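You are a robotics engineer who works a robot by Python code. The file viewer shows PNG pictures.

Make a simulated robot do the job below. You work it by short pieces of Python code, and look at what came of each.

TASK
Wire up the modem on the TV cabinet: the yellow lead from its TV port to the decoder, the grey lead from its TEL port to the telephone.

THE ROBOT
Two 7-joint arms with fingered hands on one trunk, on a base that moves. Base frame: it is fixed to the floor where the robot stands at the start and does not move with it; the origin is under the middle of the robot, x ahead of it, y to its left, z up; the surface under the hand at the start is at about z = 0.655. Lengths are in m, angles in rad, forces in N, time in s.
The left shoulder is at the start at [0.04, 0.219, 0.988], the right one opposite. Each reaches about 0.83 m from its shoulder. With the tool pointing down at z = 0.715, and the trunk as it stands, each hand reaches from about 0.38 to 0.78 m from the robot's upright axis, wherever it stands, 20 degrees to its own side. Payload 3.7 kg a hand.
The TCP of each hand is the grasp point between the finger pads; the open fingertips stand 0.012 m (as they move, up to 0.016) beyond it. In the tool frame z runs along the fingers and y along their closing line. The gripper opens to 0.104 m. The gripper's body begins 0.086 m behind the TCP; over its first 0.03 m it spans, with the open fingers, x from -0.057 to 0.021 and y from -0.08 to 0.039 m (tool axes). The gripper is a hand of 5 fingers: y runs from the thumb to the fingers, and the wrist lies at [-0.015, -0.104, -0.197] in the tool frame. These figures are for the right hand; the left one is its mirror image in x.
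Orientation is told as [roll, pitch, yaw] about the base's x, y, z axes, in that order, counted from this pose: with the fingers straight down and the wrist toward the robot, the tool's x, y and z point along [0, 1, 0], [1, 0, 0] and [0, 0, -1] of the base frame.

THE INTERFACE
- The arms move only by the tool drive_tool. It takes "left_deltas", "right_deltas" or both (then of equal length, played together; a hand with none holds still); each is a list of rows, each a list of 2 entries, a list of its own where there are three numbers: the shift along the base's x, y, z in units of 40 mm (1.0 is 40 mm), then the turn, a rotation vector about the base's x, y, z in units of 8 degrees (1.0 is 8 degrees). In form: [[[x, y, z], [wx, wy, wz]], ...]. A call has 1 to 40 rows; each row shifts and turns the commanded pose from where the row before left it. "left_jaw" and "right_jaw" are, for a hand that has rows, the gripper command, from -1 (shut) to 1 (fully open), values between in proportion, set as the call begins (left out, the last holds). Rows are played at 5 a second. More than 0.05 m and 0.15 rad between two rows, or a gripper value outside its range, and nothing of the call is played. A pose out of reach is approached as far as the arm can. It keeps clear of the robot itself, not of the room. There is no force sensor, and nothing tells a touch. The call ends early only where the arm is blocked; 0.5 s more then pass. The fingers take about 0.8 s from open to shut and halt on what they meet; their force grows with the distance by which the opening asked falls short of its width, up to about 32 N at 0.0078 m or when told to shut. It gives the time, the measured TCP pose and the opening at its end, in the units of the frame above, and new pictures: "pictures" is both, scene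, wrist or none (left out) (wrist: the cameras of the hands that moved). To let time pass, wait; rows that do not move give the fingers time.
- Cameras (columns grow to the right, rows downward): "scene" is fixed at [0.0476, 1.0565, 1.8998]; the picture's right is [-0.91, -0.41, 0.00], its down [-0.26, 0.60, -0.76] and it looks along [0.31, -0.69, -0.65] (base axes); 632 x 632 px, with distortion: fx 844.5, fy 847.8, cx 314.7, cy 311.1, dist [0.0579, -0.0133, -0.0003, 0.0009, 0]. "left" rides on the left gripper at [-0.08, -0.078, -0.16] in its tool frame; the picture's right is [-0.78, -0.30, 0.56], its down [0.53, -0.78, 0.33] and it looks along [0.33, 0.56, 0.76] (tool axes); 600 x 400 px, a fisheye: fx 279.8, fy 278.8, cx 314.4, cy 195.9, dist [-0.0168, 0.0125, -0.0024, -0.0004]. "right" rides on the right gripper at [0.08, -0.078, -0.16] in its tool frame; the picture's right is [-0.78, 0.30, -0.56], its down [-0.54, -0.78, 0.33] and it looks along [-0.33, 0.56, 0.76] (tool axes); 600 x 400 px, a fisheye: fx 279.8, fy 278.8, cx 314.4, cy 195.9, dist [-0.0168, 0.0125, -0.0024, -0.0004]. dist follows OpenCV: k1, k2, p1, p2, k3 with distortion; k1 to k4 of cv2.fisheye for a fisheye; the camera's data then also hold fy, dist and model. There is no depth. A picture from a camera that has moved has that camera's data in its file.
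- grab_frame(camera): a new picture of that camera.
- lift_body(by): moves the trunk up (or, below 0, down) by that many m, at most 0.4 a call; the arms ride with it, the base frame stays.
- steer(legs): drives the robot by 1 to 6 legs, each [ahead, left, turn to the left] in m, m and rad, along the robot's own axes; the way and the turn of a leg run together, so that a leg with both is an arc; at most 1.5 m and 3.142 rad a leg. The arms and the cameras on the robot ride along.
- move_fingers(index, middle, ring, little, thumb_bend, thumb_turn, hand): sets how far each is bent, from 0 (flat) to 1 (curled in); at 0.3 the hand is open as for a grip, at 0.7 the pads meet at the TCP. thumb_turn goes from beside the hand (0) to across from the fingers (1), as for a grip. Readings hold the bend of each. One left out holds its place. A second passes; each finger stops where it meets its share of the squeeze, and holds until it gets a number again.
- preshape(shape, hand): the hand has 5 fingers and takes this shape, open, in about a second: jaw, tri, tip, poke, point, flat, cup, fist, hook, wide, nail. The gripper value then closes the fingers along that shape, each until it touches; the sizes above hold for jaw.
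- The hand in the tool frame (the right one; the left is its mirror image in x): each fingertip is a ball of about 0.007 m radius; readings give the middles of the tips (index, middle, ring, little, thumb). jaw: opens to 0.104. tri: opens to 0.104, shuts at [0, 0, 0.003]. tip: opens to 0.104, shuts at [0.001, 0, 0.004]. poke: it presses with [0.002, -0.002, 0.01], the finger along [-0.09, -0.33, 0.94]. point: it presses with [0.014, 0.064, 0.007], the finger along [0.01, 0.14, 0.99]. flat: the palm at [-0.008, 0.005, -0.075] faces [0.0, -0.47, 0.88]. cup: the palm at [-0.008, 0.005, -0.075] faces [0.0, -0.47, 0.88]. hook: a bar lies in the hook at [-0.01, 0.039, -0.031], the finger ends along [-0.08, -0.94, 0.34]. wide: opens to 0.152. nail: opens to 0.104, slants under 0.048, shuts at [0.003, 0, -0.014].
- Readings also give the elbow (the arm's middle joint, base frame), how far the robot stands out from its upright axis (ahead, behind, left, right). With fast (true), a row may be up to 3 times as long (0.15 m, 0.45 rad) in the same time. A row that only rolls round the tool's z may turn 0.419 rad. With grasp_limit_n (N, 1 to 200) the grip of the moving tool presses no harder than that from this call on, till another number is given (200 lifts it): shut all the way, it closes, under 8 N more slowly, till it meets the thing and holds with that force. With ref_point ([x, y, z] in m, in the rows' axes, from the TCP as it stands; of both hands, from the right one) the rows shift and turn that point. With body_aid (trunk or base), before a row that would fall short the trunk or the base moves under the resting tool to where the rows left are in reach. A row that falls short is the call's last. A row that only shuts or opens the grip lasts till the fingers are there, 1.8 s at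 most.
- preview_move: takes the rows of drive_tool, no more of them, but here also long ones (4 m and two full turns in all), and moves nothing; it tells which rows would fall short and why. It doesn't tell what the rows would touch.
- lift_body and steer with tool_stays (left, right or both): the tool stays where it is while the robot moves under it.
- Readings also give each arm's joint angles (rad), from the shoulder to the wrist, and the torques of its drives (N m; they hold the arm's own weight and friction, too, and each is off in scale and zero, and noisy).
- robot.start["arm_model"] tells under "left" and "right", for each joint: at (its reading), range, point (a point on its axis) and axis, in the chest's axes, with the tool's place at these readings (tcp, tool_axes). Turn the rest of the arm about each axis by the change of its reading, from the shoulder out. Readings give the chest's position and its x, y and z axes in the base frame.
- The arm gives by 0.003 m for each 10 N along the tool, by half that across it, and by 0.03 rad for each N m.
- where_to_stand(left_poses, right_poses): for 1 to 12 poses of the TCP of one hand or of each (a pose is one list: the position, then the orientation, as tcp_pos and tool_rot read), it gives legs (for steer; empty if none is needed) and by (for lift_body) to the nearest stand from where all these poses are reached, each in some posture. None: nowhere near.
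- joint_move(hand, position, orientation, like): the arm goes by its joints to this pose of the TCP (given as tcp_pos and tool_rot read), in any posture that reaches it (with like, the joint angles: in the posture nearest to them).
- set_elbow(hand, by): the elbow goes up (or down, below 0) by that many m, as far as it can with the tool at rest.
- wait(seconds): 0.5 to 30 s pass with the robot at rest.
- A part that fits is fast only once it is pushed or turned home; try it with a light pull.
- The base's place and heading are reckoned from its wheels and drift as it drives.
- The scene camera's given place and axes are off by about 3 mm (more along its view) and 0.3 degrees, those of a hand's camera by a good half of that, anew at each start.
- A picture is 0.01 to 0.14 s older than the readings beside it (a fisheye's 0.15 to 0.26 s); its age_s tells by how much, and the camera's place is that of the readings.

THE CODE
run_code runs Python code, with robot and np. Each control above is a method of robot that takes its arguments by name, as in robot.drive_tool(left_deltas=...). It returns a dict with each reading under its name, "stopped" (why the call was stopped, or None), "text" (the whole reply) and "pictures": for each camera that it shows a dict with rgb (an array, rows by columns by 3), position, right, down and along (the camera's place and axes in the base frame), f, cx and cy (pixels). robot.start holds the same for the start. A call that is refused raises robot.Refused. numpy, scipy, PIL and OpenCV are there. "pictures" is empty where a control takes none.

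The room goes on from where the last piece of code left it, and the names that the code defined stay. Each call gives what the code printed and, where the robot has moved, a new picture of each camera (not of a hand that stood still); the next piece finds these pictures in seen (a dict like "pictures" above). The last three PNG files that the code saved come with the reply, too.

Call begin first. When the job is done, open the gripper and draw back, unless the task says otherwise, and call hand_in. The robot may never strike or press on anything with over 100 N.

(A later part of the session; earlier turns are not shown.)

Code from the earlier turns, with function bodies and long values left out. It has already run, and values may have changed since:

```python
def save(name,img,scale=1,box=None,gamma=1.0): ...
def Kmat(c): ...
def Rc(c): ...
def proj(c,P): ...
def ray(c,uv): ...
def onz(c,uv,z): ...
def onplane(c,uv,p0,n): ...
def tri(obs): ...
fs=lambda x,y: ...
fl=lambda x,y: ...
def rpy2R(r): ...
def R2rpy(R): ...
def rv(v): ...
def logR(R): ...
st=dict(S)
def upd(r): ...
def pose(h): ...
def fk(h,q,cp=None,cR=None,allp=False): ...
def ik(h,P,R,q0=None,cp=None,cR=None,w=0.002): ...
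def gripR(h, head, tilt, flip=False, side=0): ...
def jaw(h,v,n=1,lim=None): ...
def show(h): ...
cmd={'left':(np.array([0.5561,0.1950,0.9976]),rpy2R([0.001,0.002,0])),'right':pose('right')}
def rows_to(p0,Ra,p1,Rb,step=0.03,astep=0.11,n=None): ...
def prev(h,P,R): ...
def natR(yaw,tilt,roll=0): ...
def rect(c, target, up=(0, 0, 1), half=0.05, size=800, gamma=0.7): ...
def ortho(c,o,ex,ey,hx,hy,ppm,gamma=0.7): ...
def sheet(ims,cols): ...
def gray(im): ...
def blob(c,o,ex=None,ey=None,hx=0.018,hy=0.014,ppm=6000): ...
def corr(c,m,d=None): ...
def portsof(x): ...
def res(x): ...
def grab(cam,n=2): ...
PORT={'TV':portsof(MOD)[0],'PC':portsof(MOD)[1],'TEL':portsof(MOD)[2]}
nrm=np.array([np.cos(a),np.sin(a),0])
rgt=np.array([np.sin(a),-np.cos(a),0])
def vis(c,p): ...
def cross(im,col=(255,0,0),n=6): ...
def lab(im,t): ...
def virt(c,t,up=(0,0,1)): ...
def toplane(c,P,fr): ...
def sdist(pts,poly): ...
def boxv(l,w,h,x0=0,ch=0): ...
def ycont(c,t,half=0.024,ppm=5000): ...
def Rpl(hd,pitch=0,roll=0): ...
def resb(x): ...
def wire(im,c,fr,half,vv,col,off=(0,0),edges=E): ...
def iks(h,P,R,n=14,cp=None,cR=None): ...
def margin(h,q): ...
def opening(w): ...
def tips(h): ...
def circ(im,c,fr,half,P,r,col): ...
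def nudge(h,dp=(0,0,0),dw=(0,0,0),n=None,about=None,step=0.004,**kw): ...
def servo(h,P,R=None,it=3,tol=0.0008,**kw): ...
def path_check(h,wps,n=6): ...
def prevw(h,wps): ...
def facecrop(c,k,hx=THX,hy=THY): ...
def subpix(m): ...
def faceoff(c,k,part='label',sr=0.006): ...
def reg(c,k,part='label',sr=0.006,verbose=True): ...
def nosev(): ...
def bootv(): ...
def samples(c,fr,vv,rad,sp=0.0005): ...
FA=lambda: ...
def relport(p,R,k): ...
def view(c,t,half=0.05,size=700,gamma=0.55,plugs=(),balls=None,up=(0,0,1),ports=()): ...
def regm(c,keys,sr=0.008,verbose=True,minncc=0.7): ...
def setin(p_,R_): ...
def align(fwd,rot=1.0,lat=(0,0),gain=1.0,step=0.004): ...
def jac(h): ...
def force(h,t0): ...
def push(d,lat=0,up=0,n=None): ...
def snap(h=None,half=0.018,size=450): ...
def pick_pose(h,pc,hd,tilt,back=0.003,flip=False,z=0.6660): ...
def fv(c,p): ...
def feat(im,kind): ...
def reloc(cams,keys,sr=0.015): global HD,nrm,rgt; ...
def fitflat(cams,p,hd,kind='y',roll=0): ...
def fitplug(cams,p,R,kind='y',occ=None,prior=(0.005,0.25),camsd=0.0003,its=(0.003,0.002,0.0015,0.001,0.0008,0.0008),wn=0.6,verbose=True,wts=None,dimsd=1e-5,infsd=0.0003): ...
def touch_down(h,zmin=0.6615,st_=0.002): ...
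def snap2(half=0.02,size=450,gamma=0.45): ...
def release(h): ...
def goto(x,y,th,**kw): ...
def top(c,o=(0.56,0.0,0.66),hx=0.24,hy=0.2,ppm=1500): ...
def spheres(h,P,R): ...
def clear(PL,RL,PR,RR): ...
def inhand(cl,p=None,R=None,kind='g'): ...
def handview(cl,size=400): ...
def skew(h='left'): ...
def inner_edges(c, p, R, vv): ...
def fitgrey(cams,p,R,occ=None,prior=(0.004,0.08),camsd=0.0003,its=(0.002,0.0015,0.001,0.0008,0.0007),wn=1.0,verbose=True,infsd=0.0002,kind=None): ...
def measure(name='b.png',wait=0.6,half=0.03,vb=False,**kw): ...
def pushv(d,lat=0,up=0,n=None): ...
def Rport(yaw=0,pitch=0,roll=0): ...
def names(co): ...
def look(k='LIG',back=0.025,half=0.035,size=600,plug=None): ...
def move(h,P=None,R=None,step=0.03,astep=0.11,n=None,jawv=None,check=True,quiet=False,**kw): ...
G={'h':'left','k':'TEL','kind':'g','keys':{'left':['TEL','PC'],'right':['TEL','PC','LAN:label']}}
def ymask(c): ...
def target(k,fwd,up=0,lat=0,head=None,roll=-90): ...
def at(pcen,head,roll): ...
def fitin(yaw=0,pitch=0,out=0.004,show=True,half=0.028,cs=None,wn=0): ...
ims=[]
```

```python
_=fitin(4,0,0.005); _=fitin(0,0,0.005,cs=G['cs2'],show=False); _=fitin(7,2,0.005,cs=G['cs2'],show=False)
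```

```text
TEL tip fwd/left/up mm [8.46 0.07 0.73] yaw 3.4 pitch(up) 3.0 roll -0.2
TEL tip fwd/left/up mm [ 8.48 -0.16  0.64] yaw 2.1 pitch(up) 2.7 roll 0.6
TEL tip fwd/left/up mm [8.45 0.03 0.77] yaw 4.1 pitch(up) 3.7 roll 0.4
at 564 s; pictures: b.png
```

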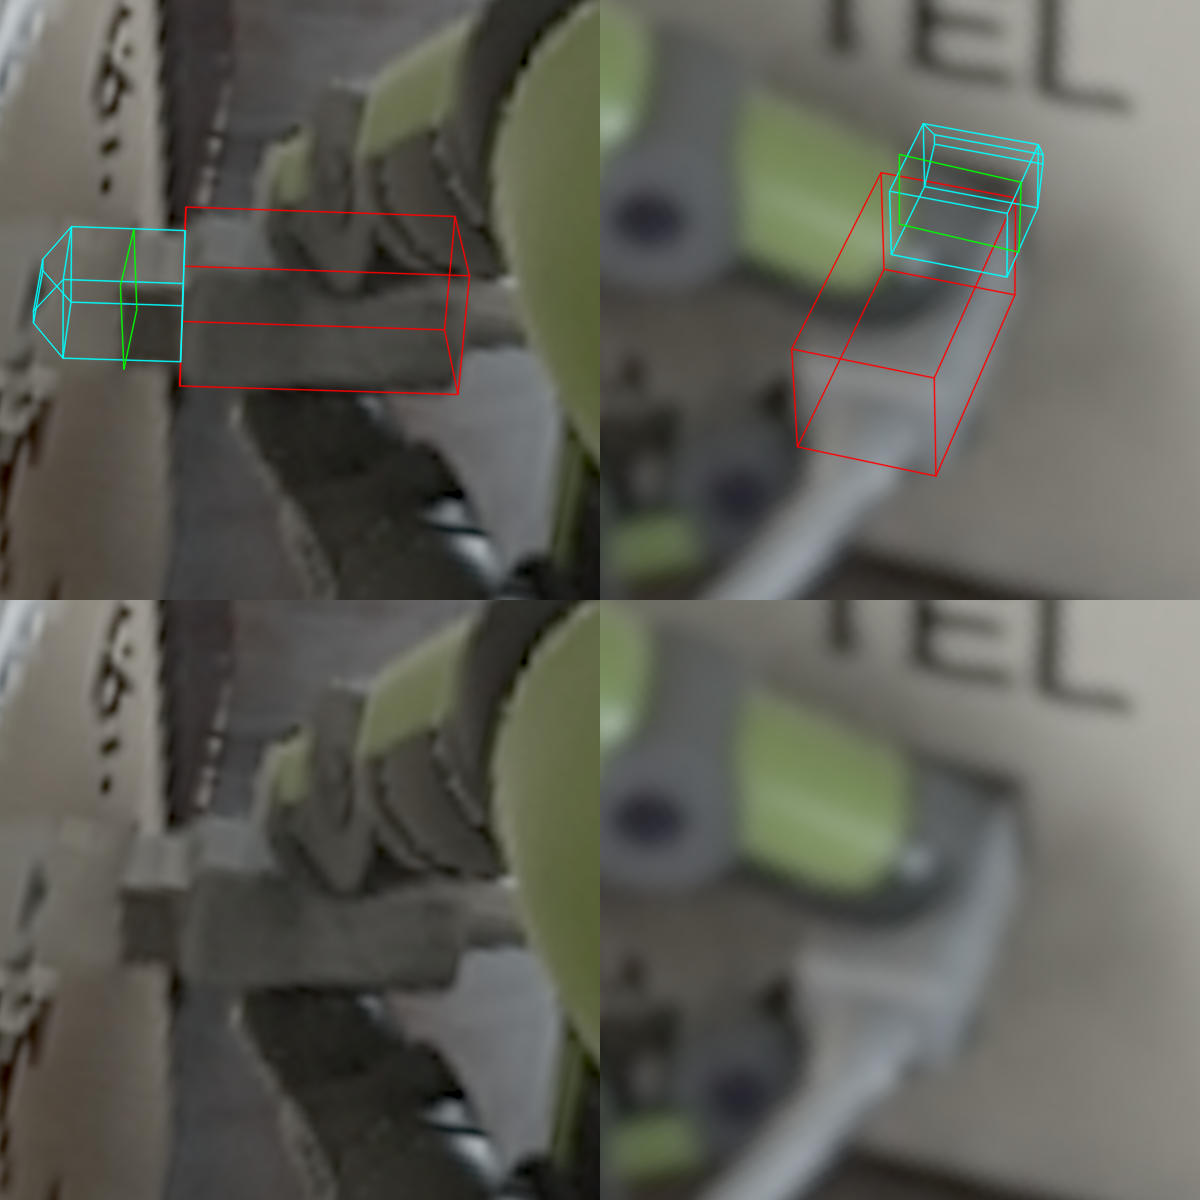

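```python
ims=[]
for i in range(3):
    pushv(0.0013,up=0.0006,lat=0.0006,n=3); ims.append(snap2(0.025,400)); print(skew())
    if abs(skew())>0.008: break
save('a.png',np.hstack(ims))
```

```text
push 0.0013 pos [-18.    8.4   5.6] lag [-0.6 -2.9 -4.7] F [12.2 -4.1  3.1] w 0.0049 stopped None
0.0039000000000000003
  push 0.0013 pos [-17.    9.3   5.9] lag [-0.9 -2.6 -5. ] F [10.8 -1.2  4.6] w 0.0049 stopped None
0.0054
  push 0.0013 pos [-14.2   9.9   6.4] lag [ 0.6 -2.6 -5.1] F [4.6 0.3 6. ] w 0.0053 stopped None
0.0039
at 566 s; pictures: scene, left, a.png
```

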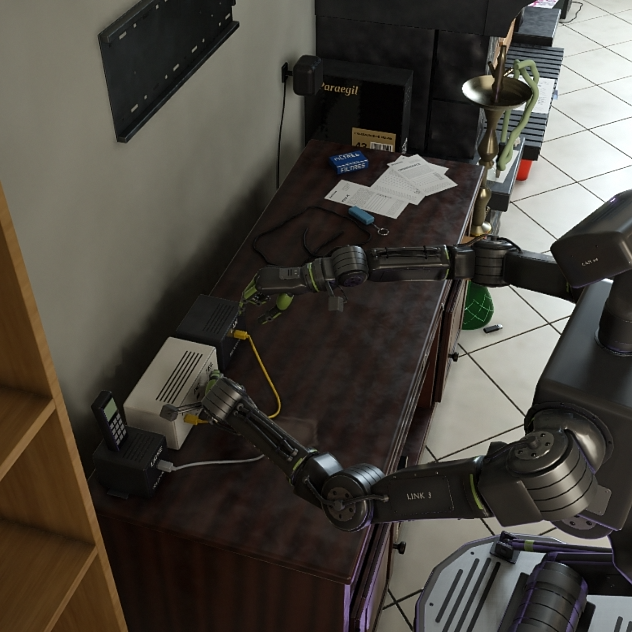

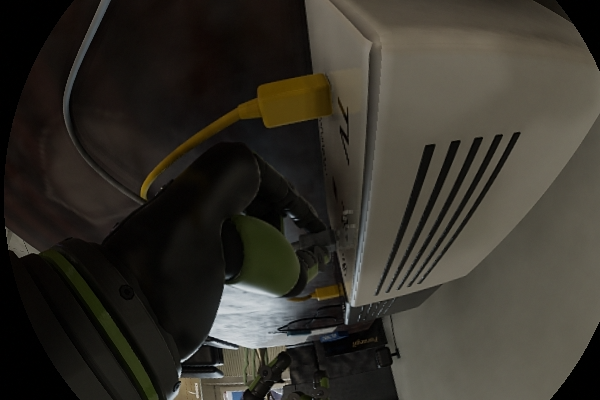

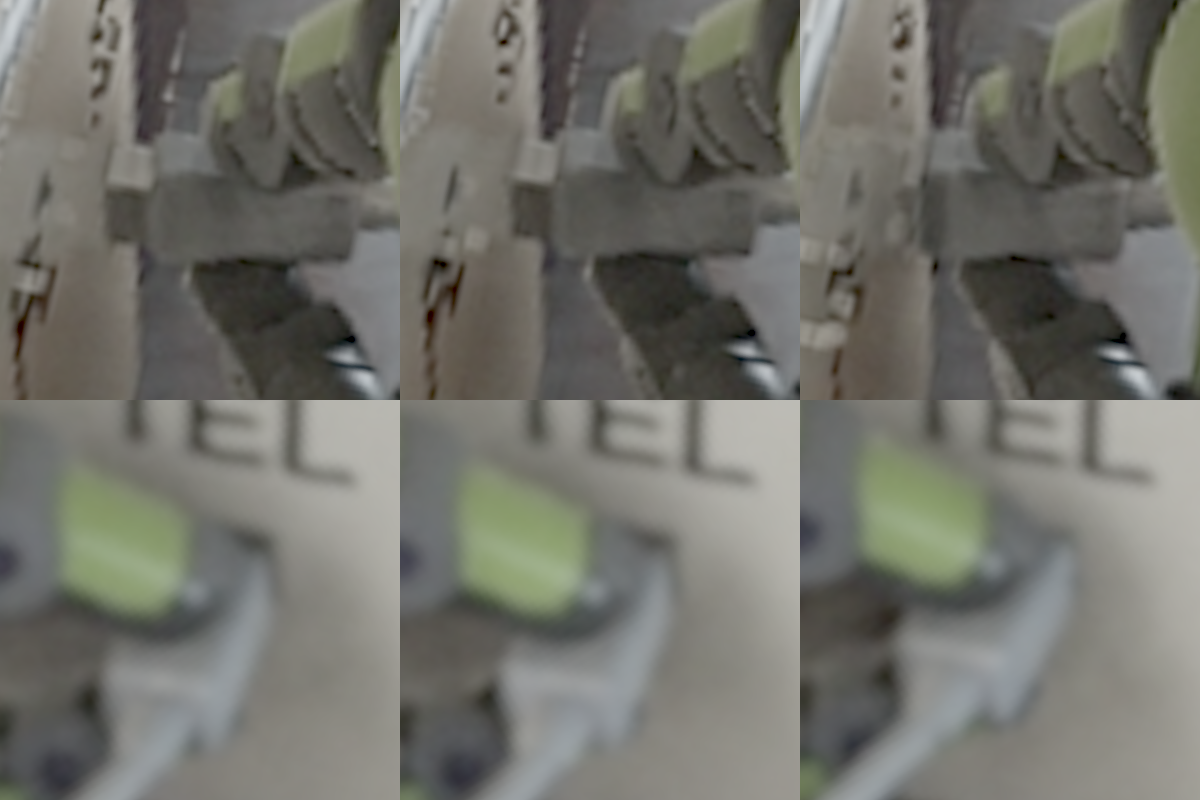

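```python
ims=[]
pushv(0.003,up=-0.001); ims.append(snap2(0.025,400)); print(skew())
pushv(-0.005,up=-0.002); ims.append(snap2(0.025,400)); print(skew())
pushv(-0.004,up=-0.001); ims.append(snap2(0.025,400)); print(skew())
save('a.png',np.hstack(ims))
```

```text
push 0.003 pos [-12.1  10.    6. ] lag [-0.3 -2.4 -4.5] F [15.1 -3.3  2.3] w 0.0057 stopped None
0.0039
  push -0.005 pos [-13.9  10.1   6.1] lag [ 2.9 -2.3 -2.4] F [ 4.9 -1.3  1.8] w 0.0058 stopped None
0.0037
  push -0.004 pos [-17.1  10.6   4.2] lag [ 3.7 -1.9 -3.3] F [-0.5  0.8  4.7] w 0.0042 stopped None
0.0045000000000000005
at 570 s; pictures: scene, a.png
```

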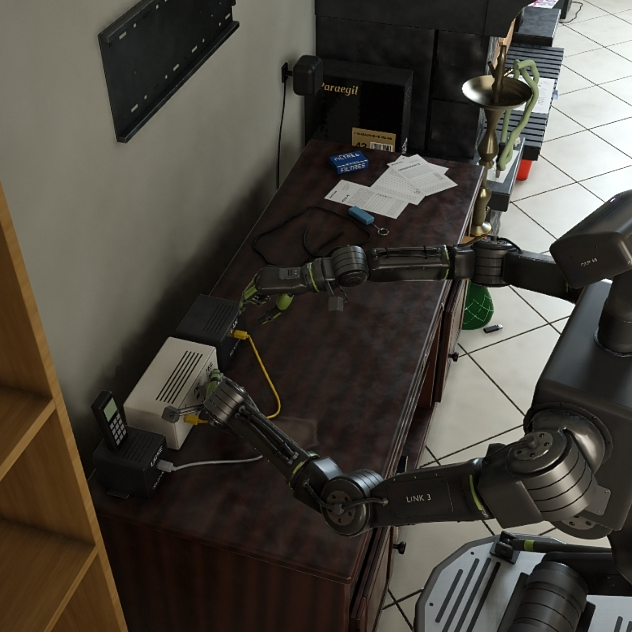

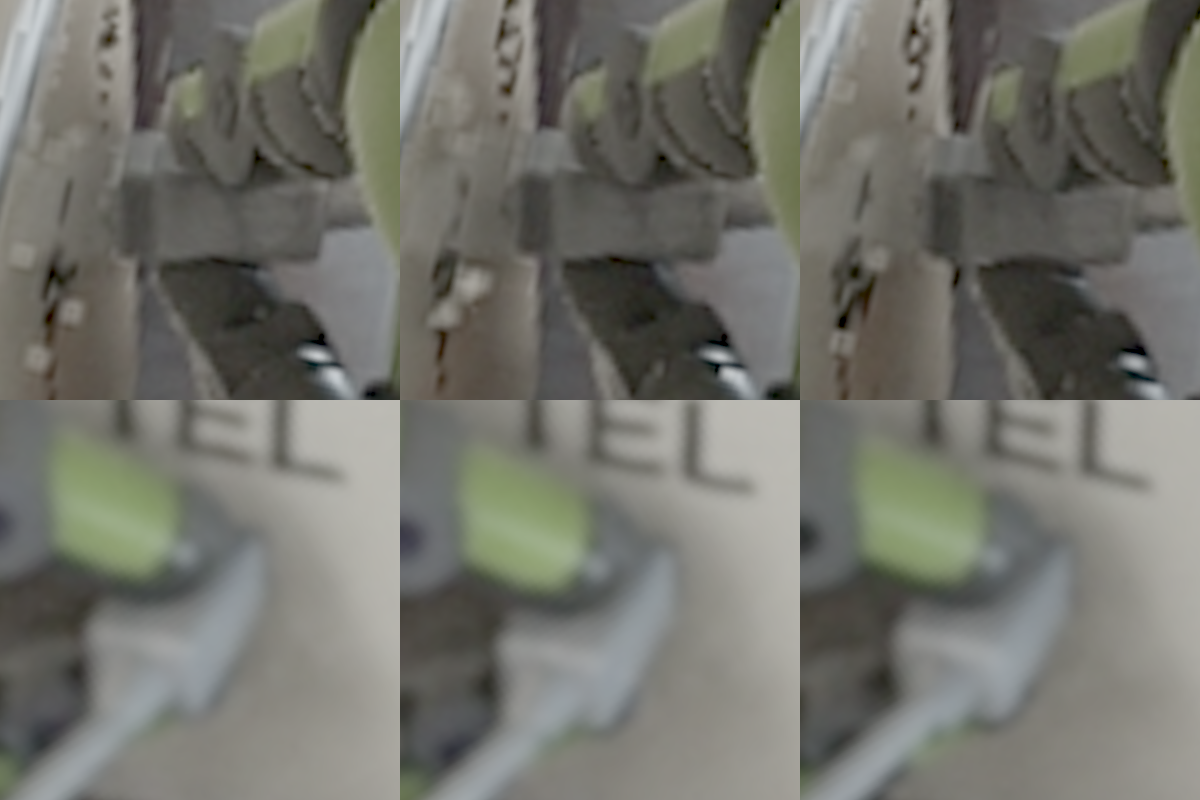

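```python
ims=[]
pushv(-0.003); ims.append(snap2(0.025,400)); print(skew())
pushv(-0.002); ims.append(snap2(0.025,400)); print(skew())
pushv(0.011); ims.append(snap2(0.025,400)); print(skew())
pushv(-0.004,up=-0.0005); ims.append(snap2(0.025,400)); print(skew())
save('a.png',np.hstack(ims))
```

```text
push -0.003 pos [-17.2   9.6   6.1] lag [ 6.6 -2.9 -1.4] F [-8.7  2.3  4.2] w 0.004 stopped None
0.0033
  push -0.002 pos [-18.    9.8   6.8] lag [ 7.8 -2.7 -0.7] F [-11.    2.1   5. ] w 0.0039 stopped None
0.0024000000000000002
  push 0.011 pos [-13.4  10.3   4.7] lag [ 1.4 -2.2 -2.8] F [12.2 -4.9 -0.5] w 0.0034 stopped None
0.0044
  push -0.004 pos [-15.9   9.4   5.3] lag [ 2.9 -3.  -1.7] F [ 1.4 -1.5  0.9] w 0.0034 stopped None
0.0034
at 576 s; pictures: scene, a.png
```

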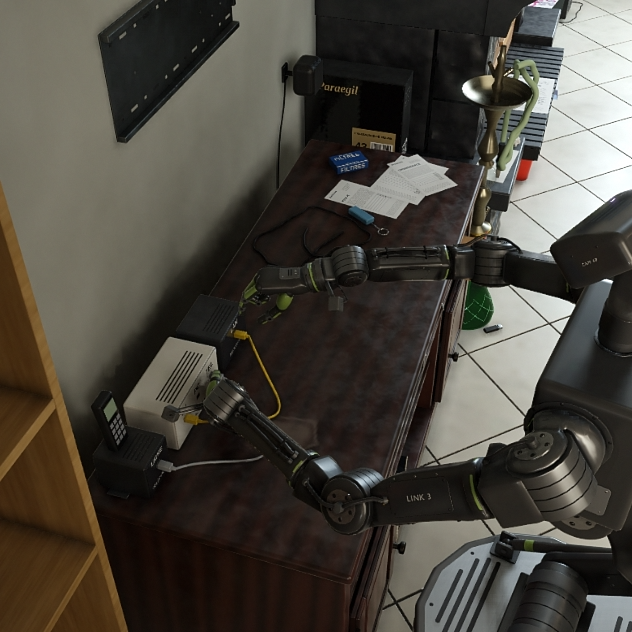

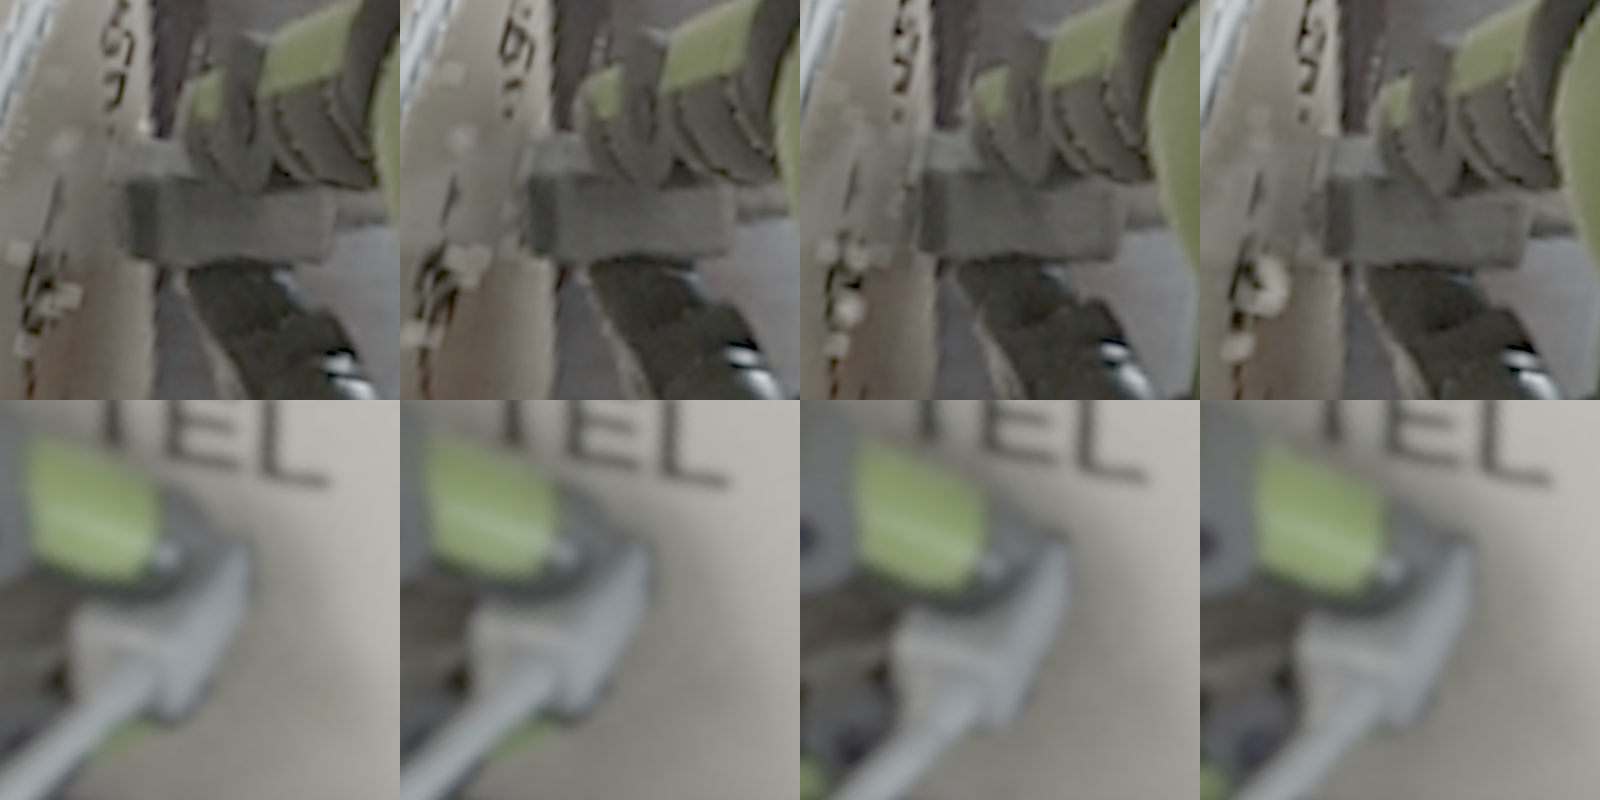

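```python
F=FA()
jaw('left',opening(0.026),4); nudge('left',F@np.array([-0.002,0.0,0.001]),n=1)
jaw('left',opening(0.036),3)
nudge('left',F@np.array([-0.004,0.010,0.005]),step=0.003)
nudge('left',F@np.array([-0.002,0.012,0.005]),step=0.003)
upd(robot.wait(seconds=0.5))
print((tips('left')[[0,4]]-PORT['TEL'])@F*1e3)
cr=grab('right',3); cl=grab('left',3)
save('a.png',np.hstack([view(c,PORT['TEL']-nrm*0.05-rgt*0.03,0.09,700,0.55) for c in (cl,cr)]))
```

```text
[[-23.3772  29.9311  -7.2534]
 [-18.1817  30.5497  43.3054]]
at 582 s; pictures: scene, left, a.png
```

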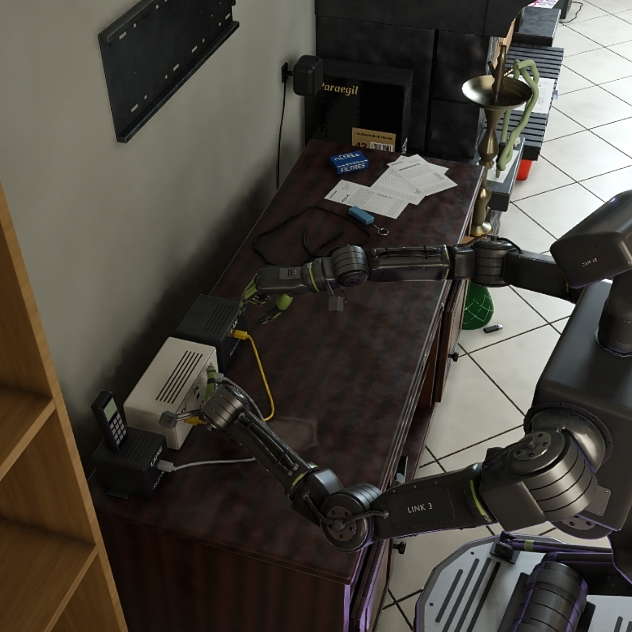

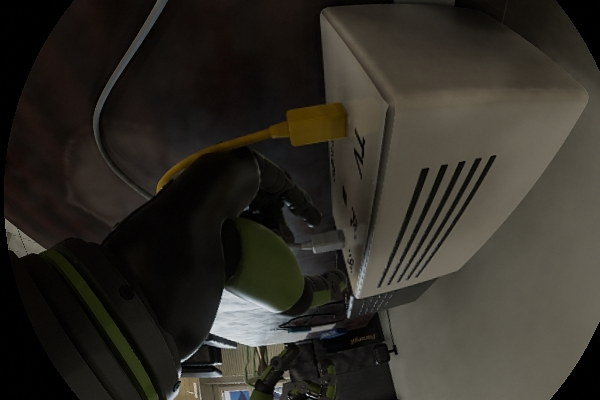

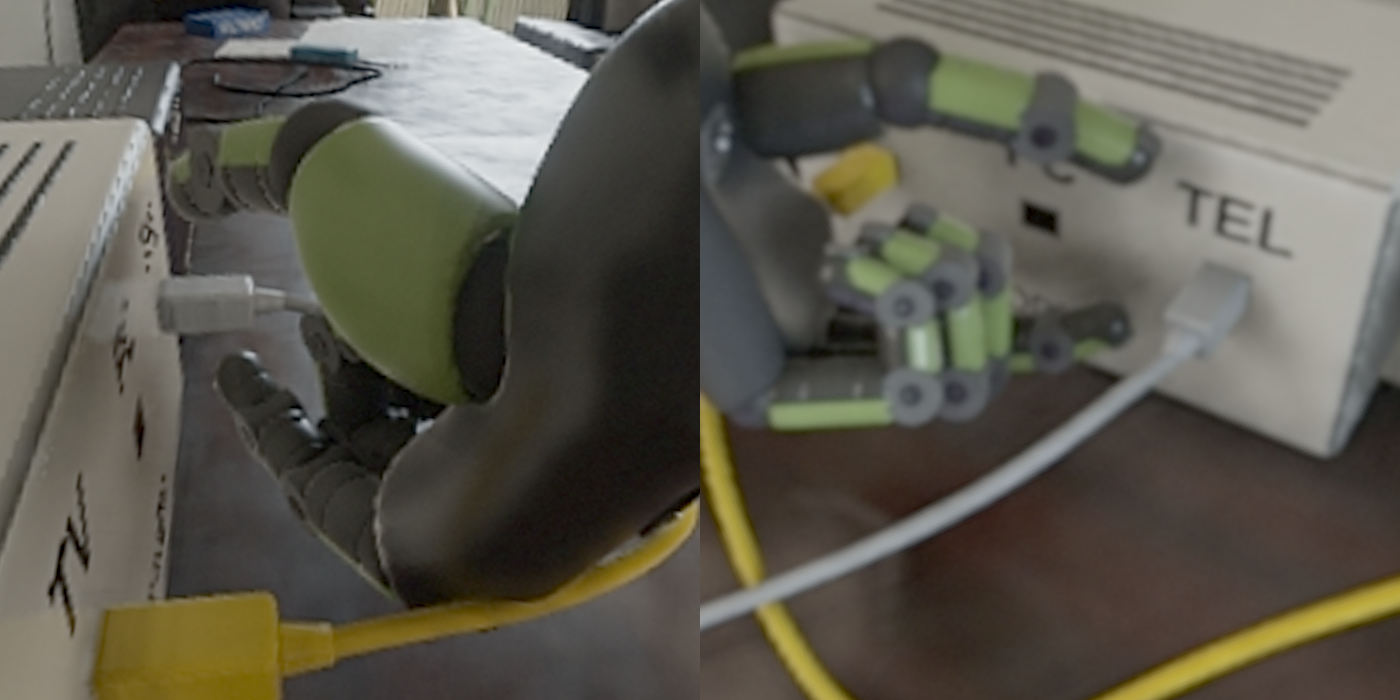

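```python
nudge('left',F@np.array([-0.004,0.0,0.04]),step=0.006)
nudge('left',F@np.array([-0.035,0.0,0.045]),step=0.012)
upd(robot.wait(seconds=1.0))
cr=grab('right',4); cl=grab('left',4)
save('a.png',cr['rgb'],2,None,0.6)
save('b.png',cl['rgb'],2,None,0.6)
print(pose('left')[0],st['left_elbow'])
```

```text
[0.6735 0.0682 0.8069] [0.3121, 0.3408, 0.8154]
at 586 s; pictures: scene, left, a.png, b.png
```

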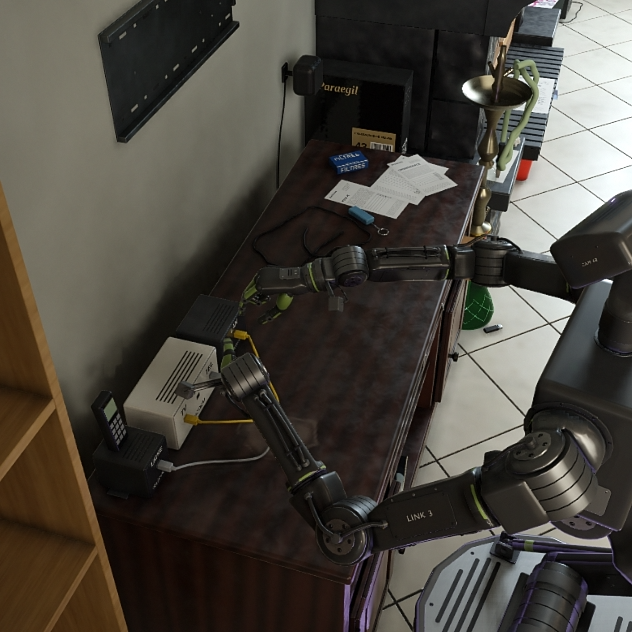

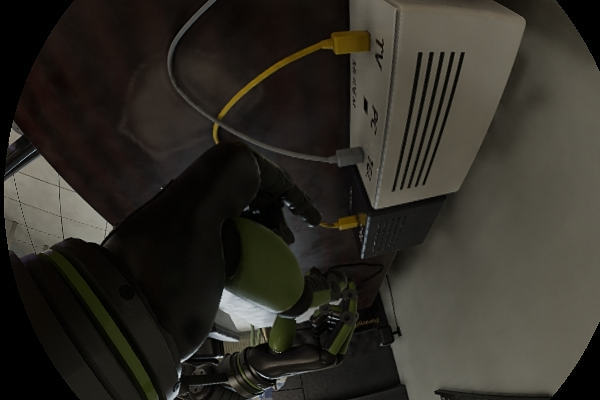

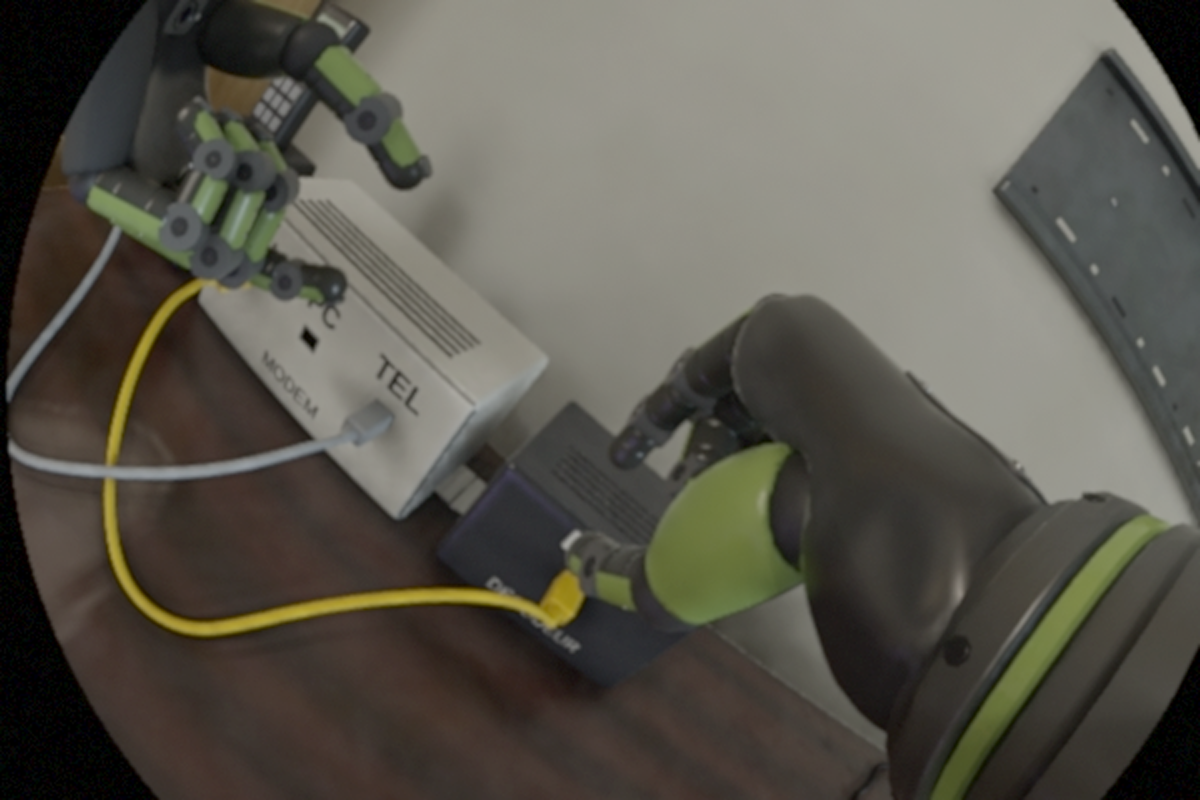

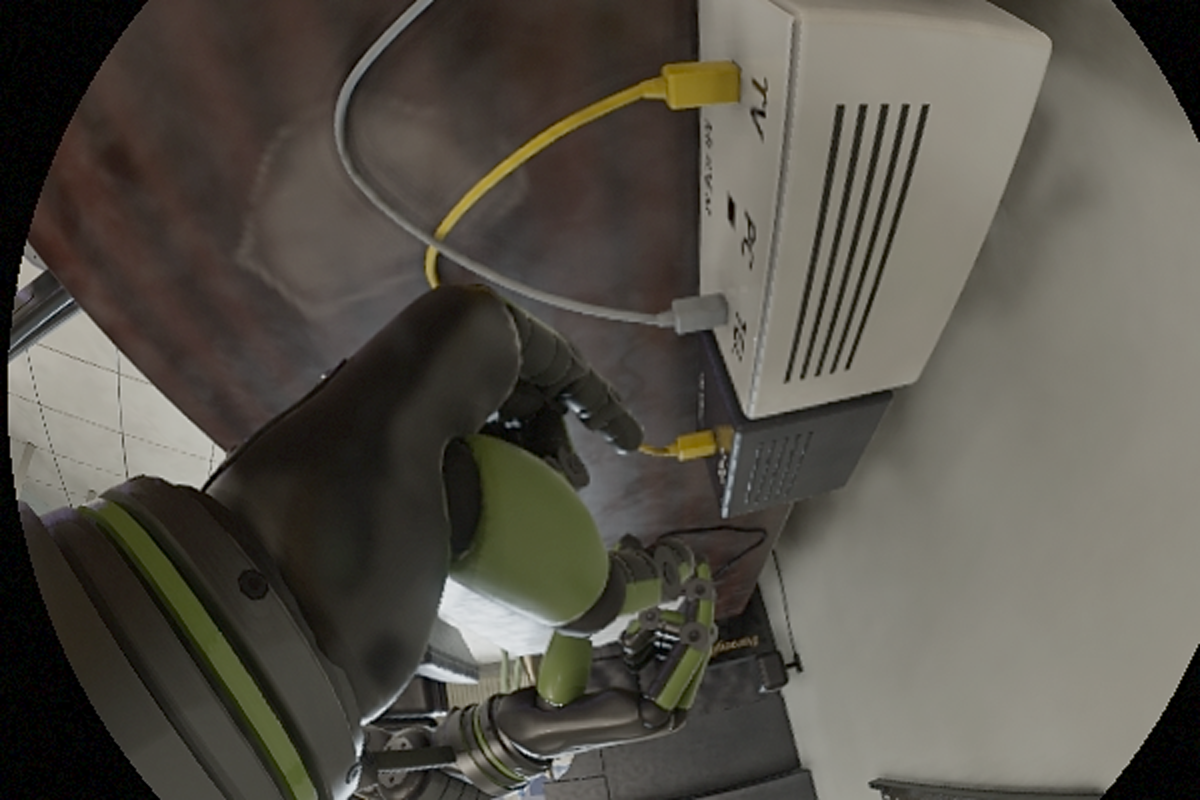

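```python
ims={k:view(cl,PORT[k]-nrm*0.012,0.028,450,0.5) for k in ('TV','TEL','LAN')}
wpsL=[((0.66,0.17,0.83),cmd['left'][1]),((0.655,0.24,0.83),cmd['left'][1])]
prevw('left',wpsL)
move('right',(0.64,-0.13,0.84),natR(20,28),step=0.02)
for P_,R_ in wpsL: move('left',P_,R_,step=0.02)
upd(robot.wait(seconds=0.8))
cl=grab('left',4); cr=grab('right',4)
ims['LIG']=view(cl,PORT['LIG']-nrm*0.012,0.028,450,0.45)
save('a.png',np.vstack([np.hstack([ims['TV'],ims['LAN']]),np.hstack([ims['TEL'],ims['LIG']])]))
save('b.png',cr['rgb'],2,None,0.6)
```

```text
5 every row is in reach
left fingertips at the last pose, as now bent (base frame): [[0.658, 0.235, 0.804], [0.623, 0.269, 0.838], [0.606, 0.266, 0.843], [0.593, 0.265, 0.845], [0.663, 0.235, 0.855]]
right at [ 0.6394 -0.1279  0.8394] err mm [-0.6  2.1 -0.6] deg [-0.16 -0.14  0.  ] q [ 1.14  0.69 -1.03  1.63  0.76 -0.79  0.52] elb [0.2444, -0.3791, 0.895]
left at [0.6638 0.1679 0.8283] err mm [ 3.8 -2.1 -1.7] deg [-0.07 -0.49  0.73] q [ 0.86  0.53 -0.41  1.42  1.22 -1.34  2.71] elb [0.291, 0.3979, 0.8291]
left at [0.6573 0.24   0.8283] err mm [ 2.3  0.  -1.7] deg [-0.06 -0.49  0.73] q [ 0.82  0.65 -0.32  1.38  1.33 -1.38  2.58] elb [0.274, 0.4322, 0.8309]
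at 592 s; pictures: scene, right, left, a.png, b.png
```

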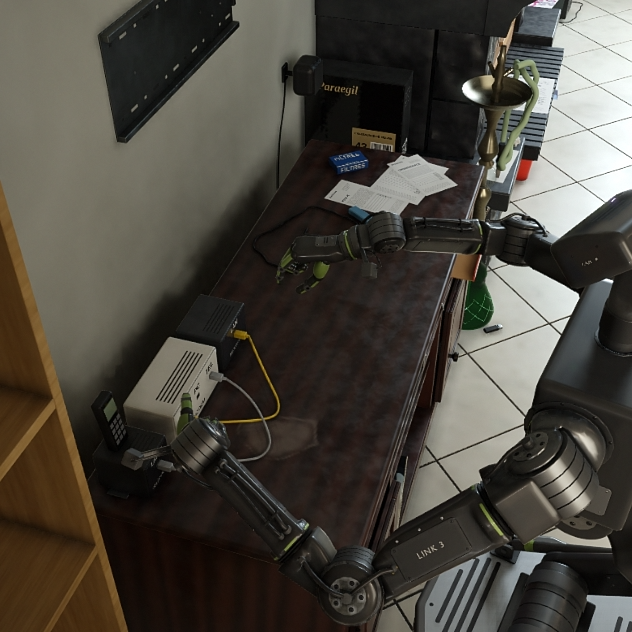

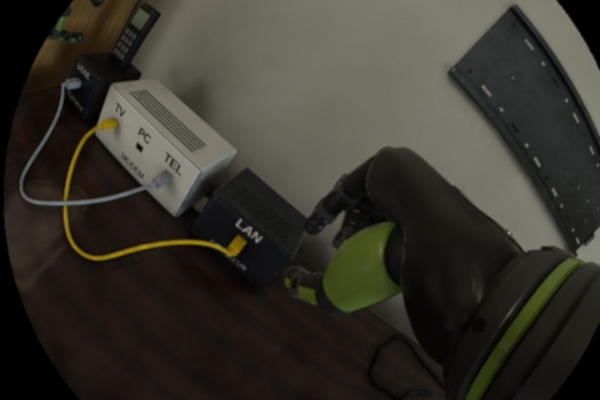

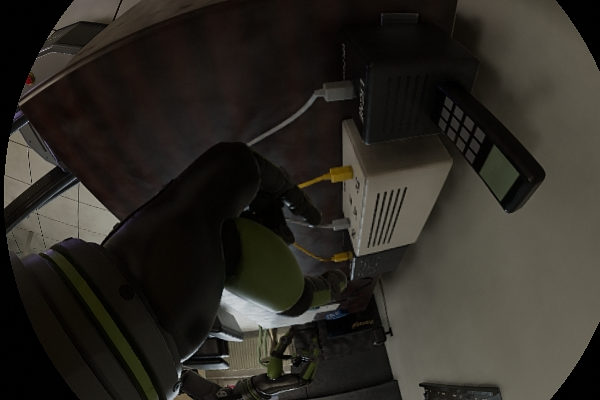

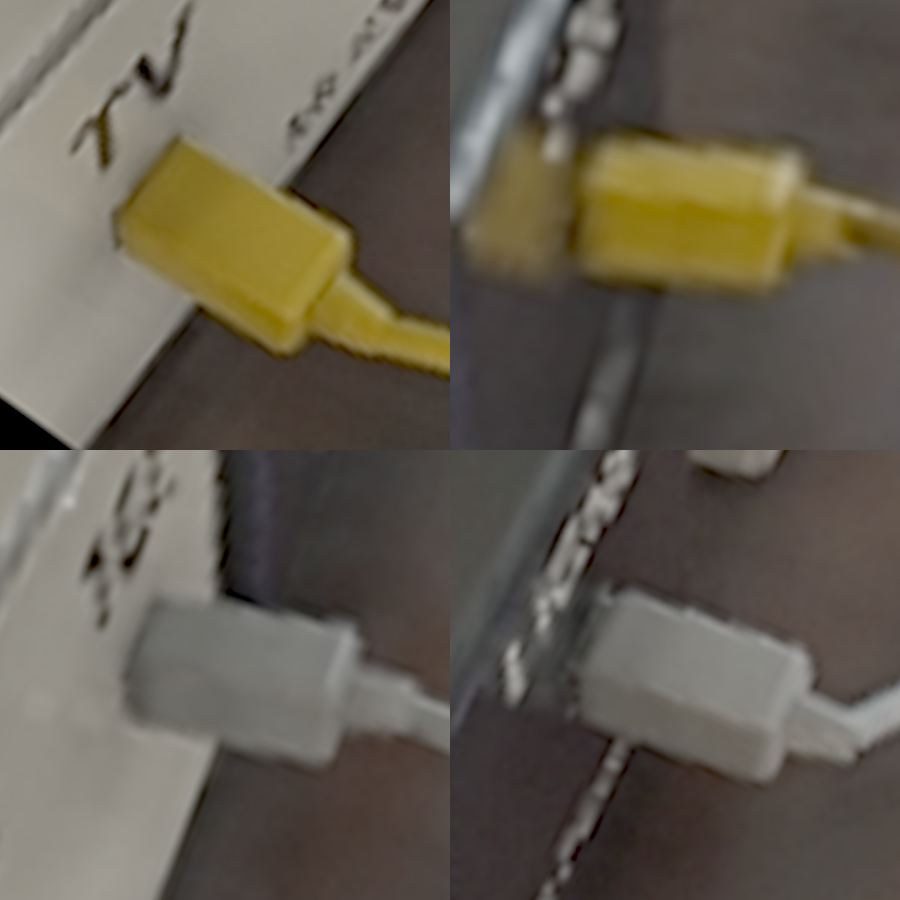

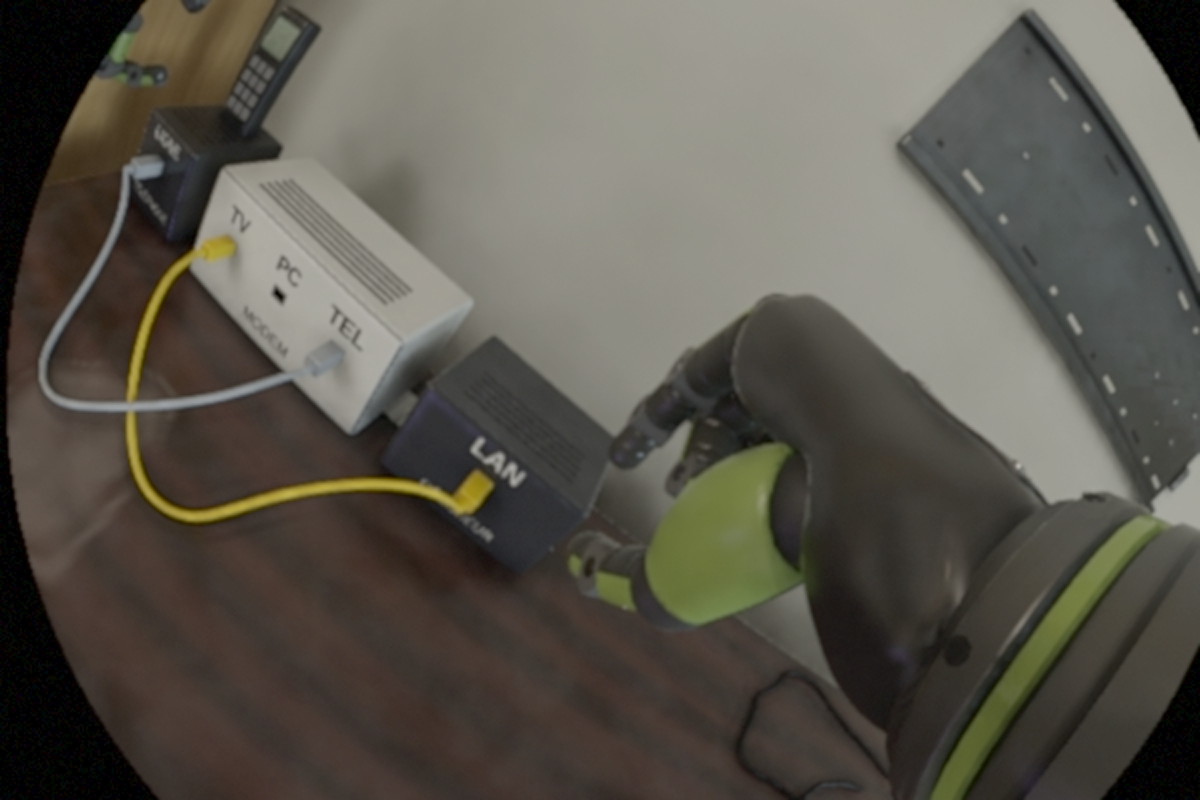

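```python
wpsL=[((0.60,0.22,0.86),gripR('left',-30,28,side=-55)),((0.55,0.22,0.87),natR(-10,30))]
wpsR=[((0.55,-0.2,0.87),natR(10,30))]
path_check('left',wpsL); prevw('left',wpsL); prevw('right',wpsR)
for P_,R_ in wpsL: move('left',P_,R_,step=0.02,astep=0.09)
for P_,R_ in wpsR: move('right',P_,R_,step=0.02)
jaw('left',1,5); jaw('right',1,5)
upd(robot.wait(seconds=3))
cs_=grab('scene',3); s0=robot.start['pictures']['scene']['rgb']
save('a.png',np.hstack([s0,cs_['rgb']]),1,None,0.7)
cl=grab('left',3); cr=grab('right',3)
save('b.png',np.vstack([cl['rgb'],cr['rgb']]),1.5,None,0.6)
print(st['left_width'],st['right_width'],st['left_tcp_pos'],st['right_tcp_pos'])
```

```text
0.0 [ 1.33  0.91 -1.16  1.35  1.77 -1.22  2.25] [0.28 0.49 0.95] [0.55 0.37 1.  ]
0.0 [ 1.55  0.88 -1.37  1.37  1.74 -1.35  1.97] [0.29 0.48 0.99] [0.55 0.34 1.04]
0.0 [ 1.56  0.97 -1.38  1.83  1.14 -1.29  1.66] [0.27 0.5  0.99] [0.46 0.27 1.05]
0.0 [ 1.14  1.08 -1.08  2.22  0.47 -1.14  1.12] [0.23 0.52 0.93] [0.37 0.27 0.99]
22 every row is in reach
left fingertips at the last pose, as now bent (base frame): [[0.576, 0.213, 0.878], [0.528, 0.231, 0.908], [0.525, 0.248, 0.914], [0.523, 0.26, 0.919], [0.532, 0.221, 0.854]]
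3 every row is in reach
right fingertips at the last pose, as now bent (base frame): [[0.569, -0.195, 0.878], [0.524, -0.212, 0.91], [0.52, -0.229, 0.916], [0.517, -0.242, 0.921], [0.533, -0.202, 0.858]]
left at [0.6019 0.2183 0.8576] err mm [ 1.9 -1.7 -2.4] deg [-0.69 -0.59  0.25] q [ 1.1   0.67 -0.56  1.39  1.27 -1.74  1.95] elb [0.3083, 0.4343, 0.8922]
left at [0.5521 0.2184 0.8689] err mm [ 2.1 -1.6 -1.1] deg [-0.31  0.79 -0.85] q [ 1.01  1.04 -0.92  2.21  0.49 -1.16  1.02] elb [0.2342, 0.517, 0.9132]
right at [ 0.5492 -0.1988  0.8706] err mm [-0.8  1.2  0.6] deg [ 0.07  0.16 -0.09] q [ 1.03  1.   -0.92  2.05  0.62 -0.96  0.82] elb [0.1659, -0.4441, 0.9094]
0.0991 0.0981 [0.552, 0.2176, 0.8689] [0.5491, -0.199, 0.8702]
at 616 s; pictures: scene, right, left, a.png, b.png
```

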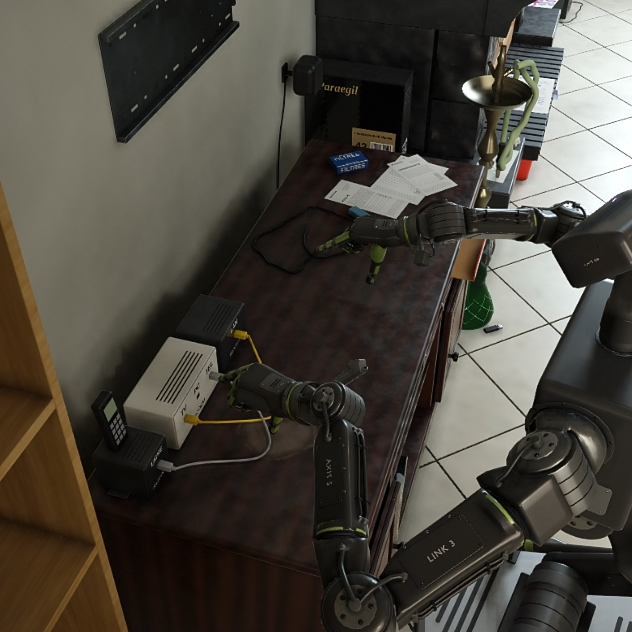

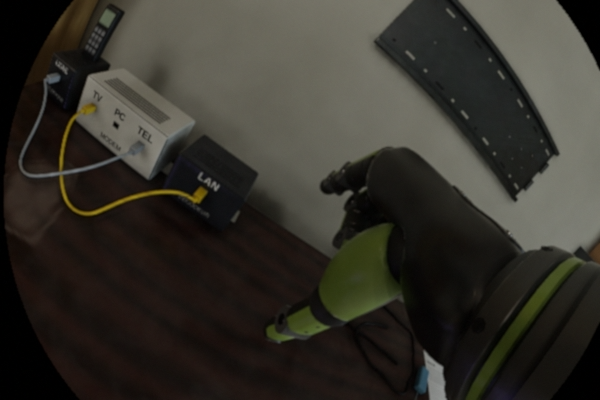

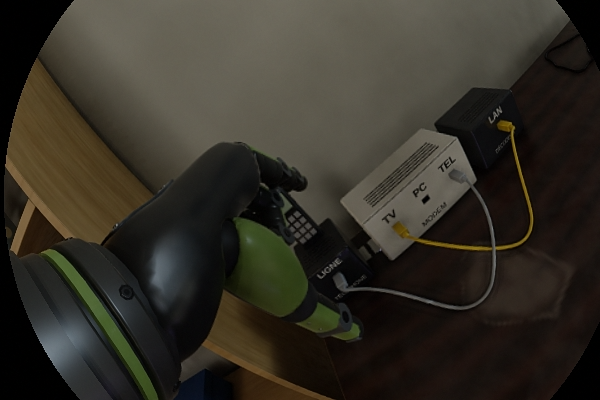

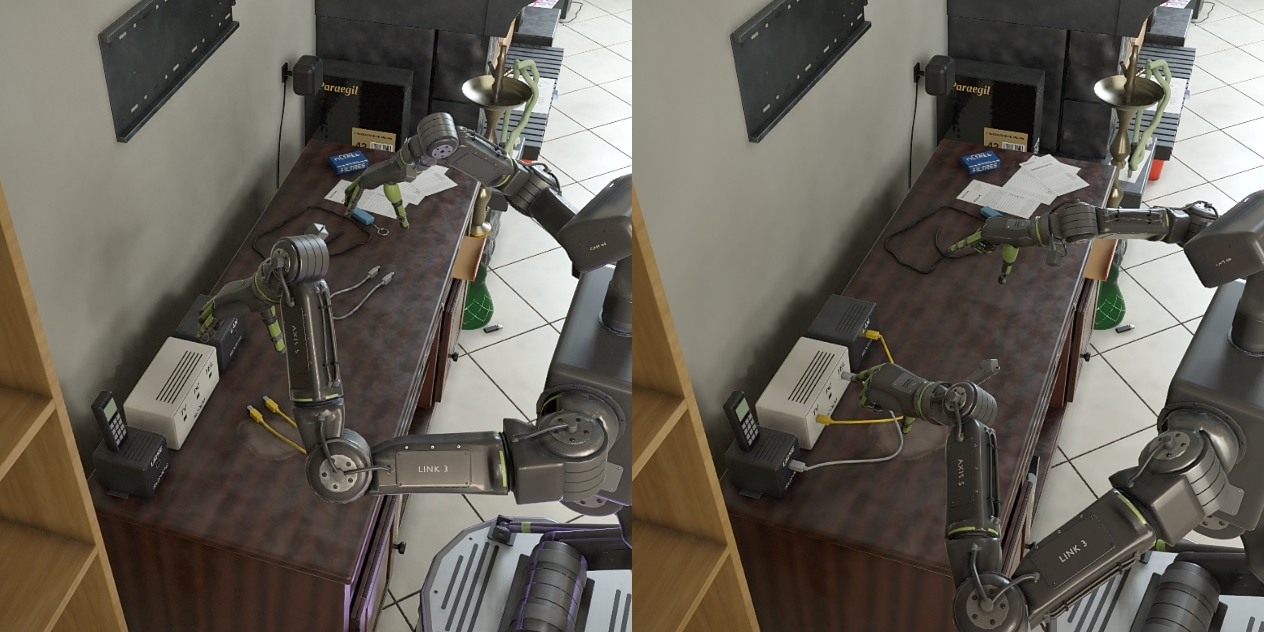

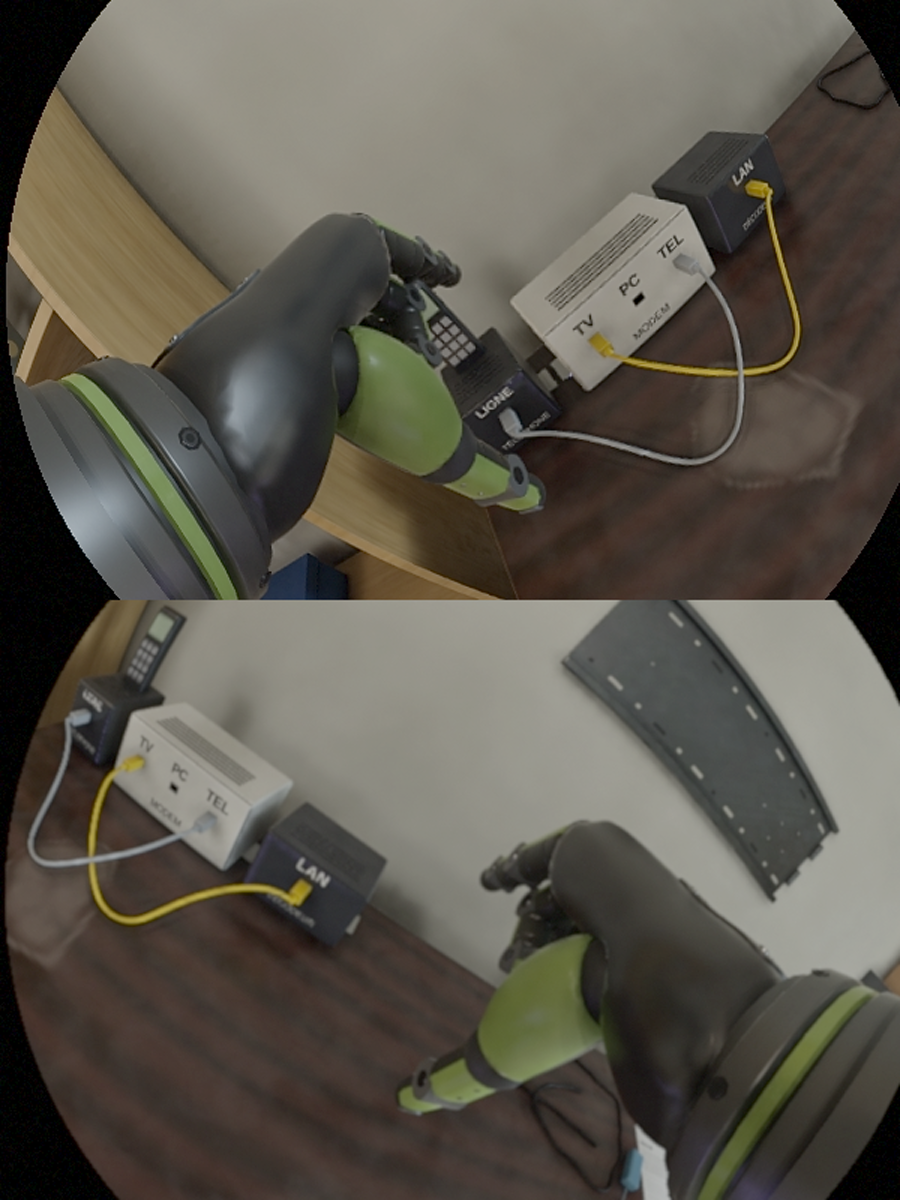

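Request:
hand_in()

```text
Handed in.
```

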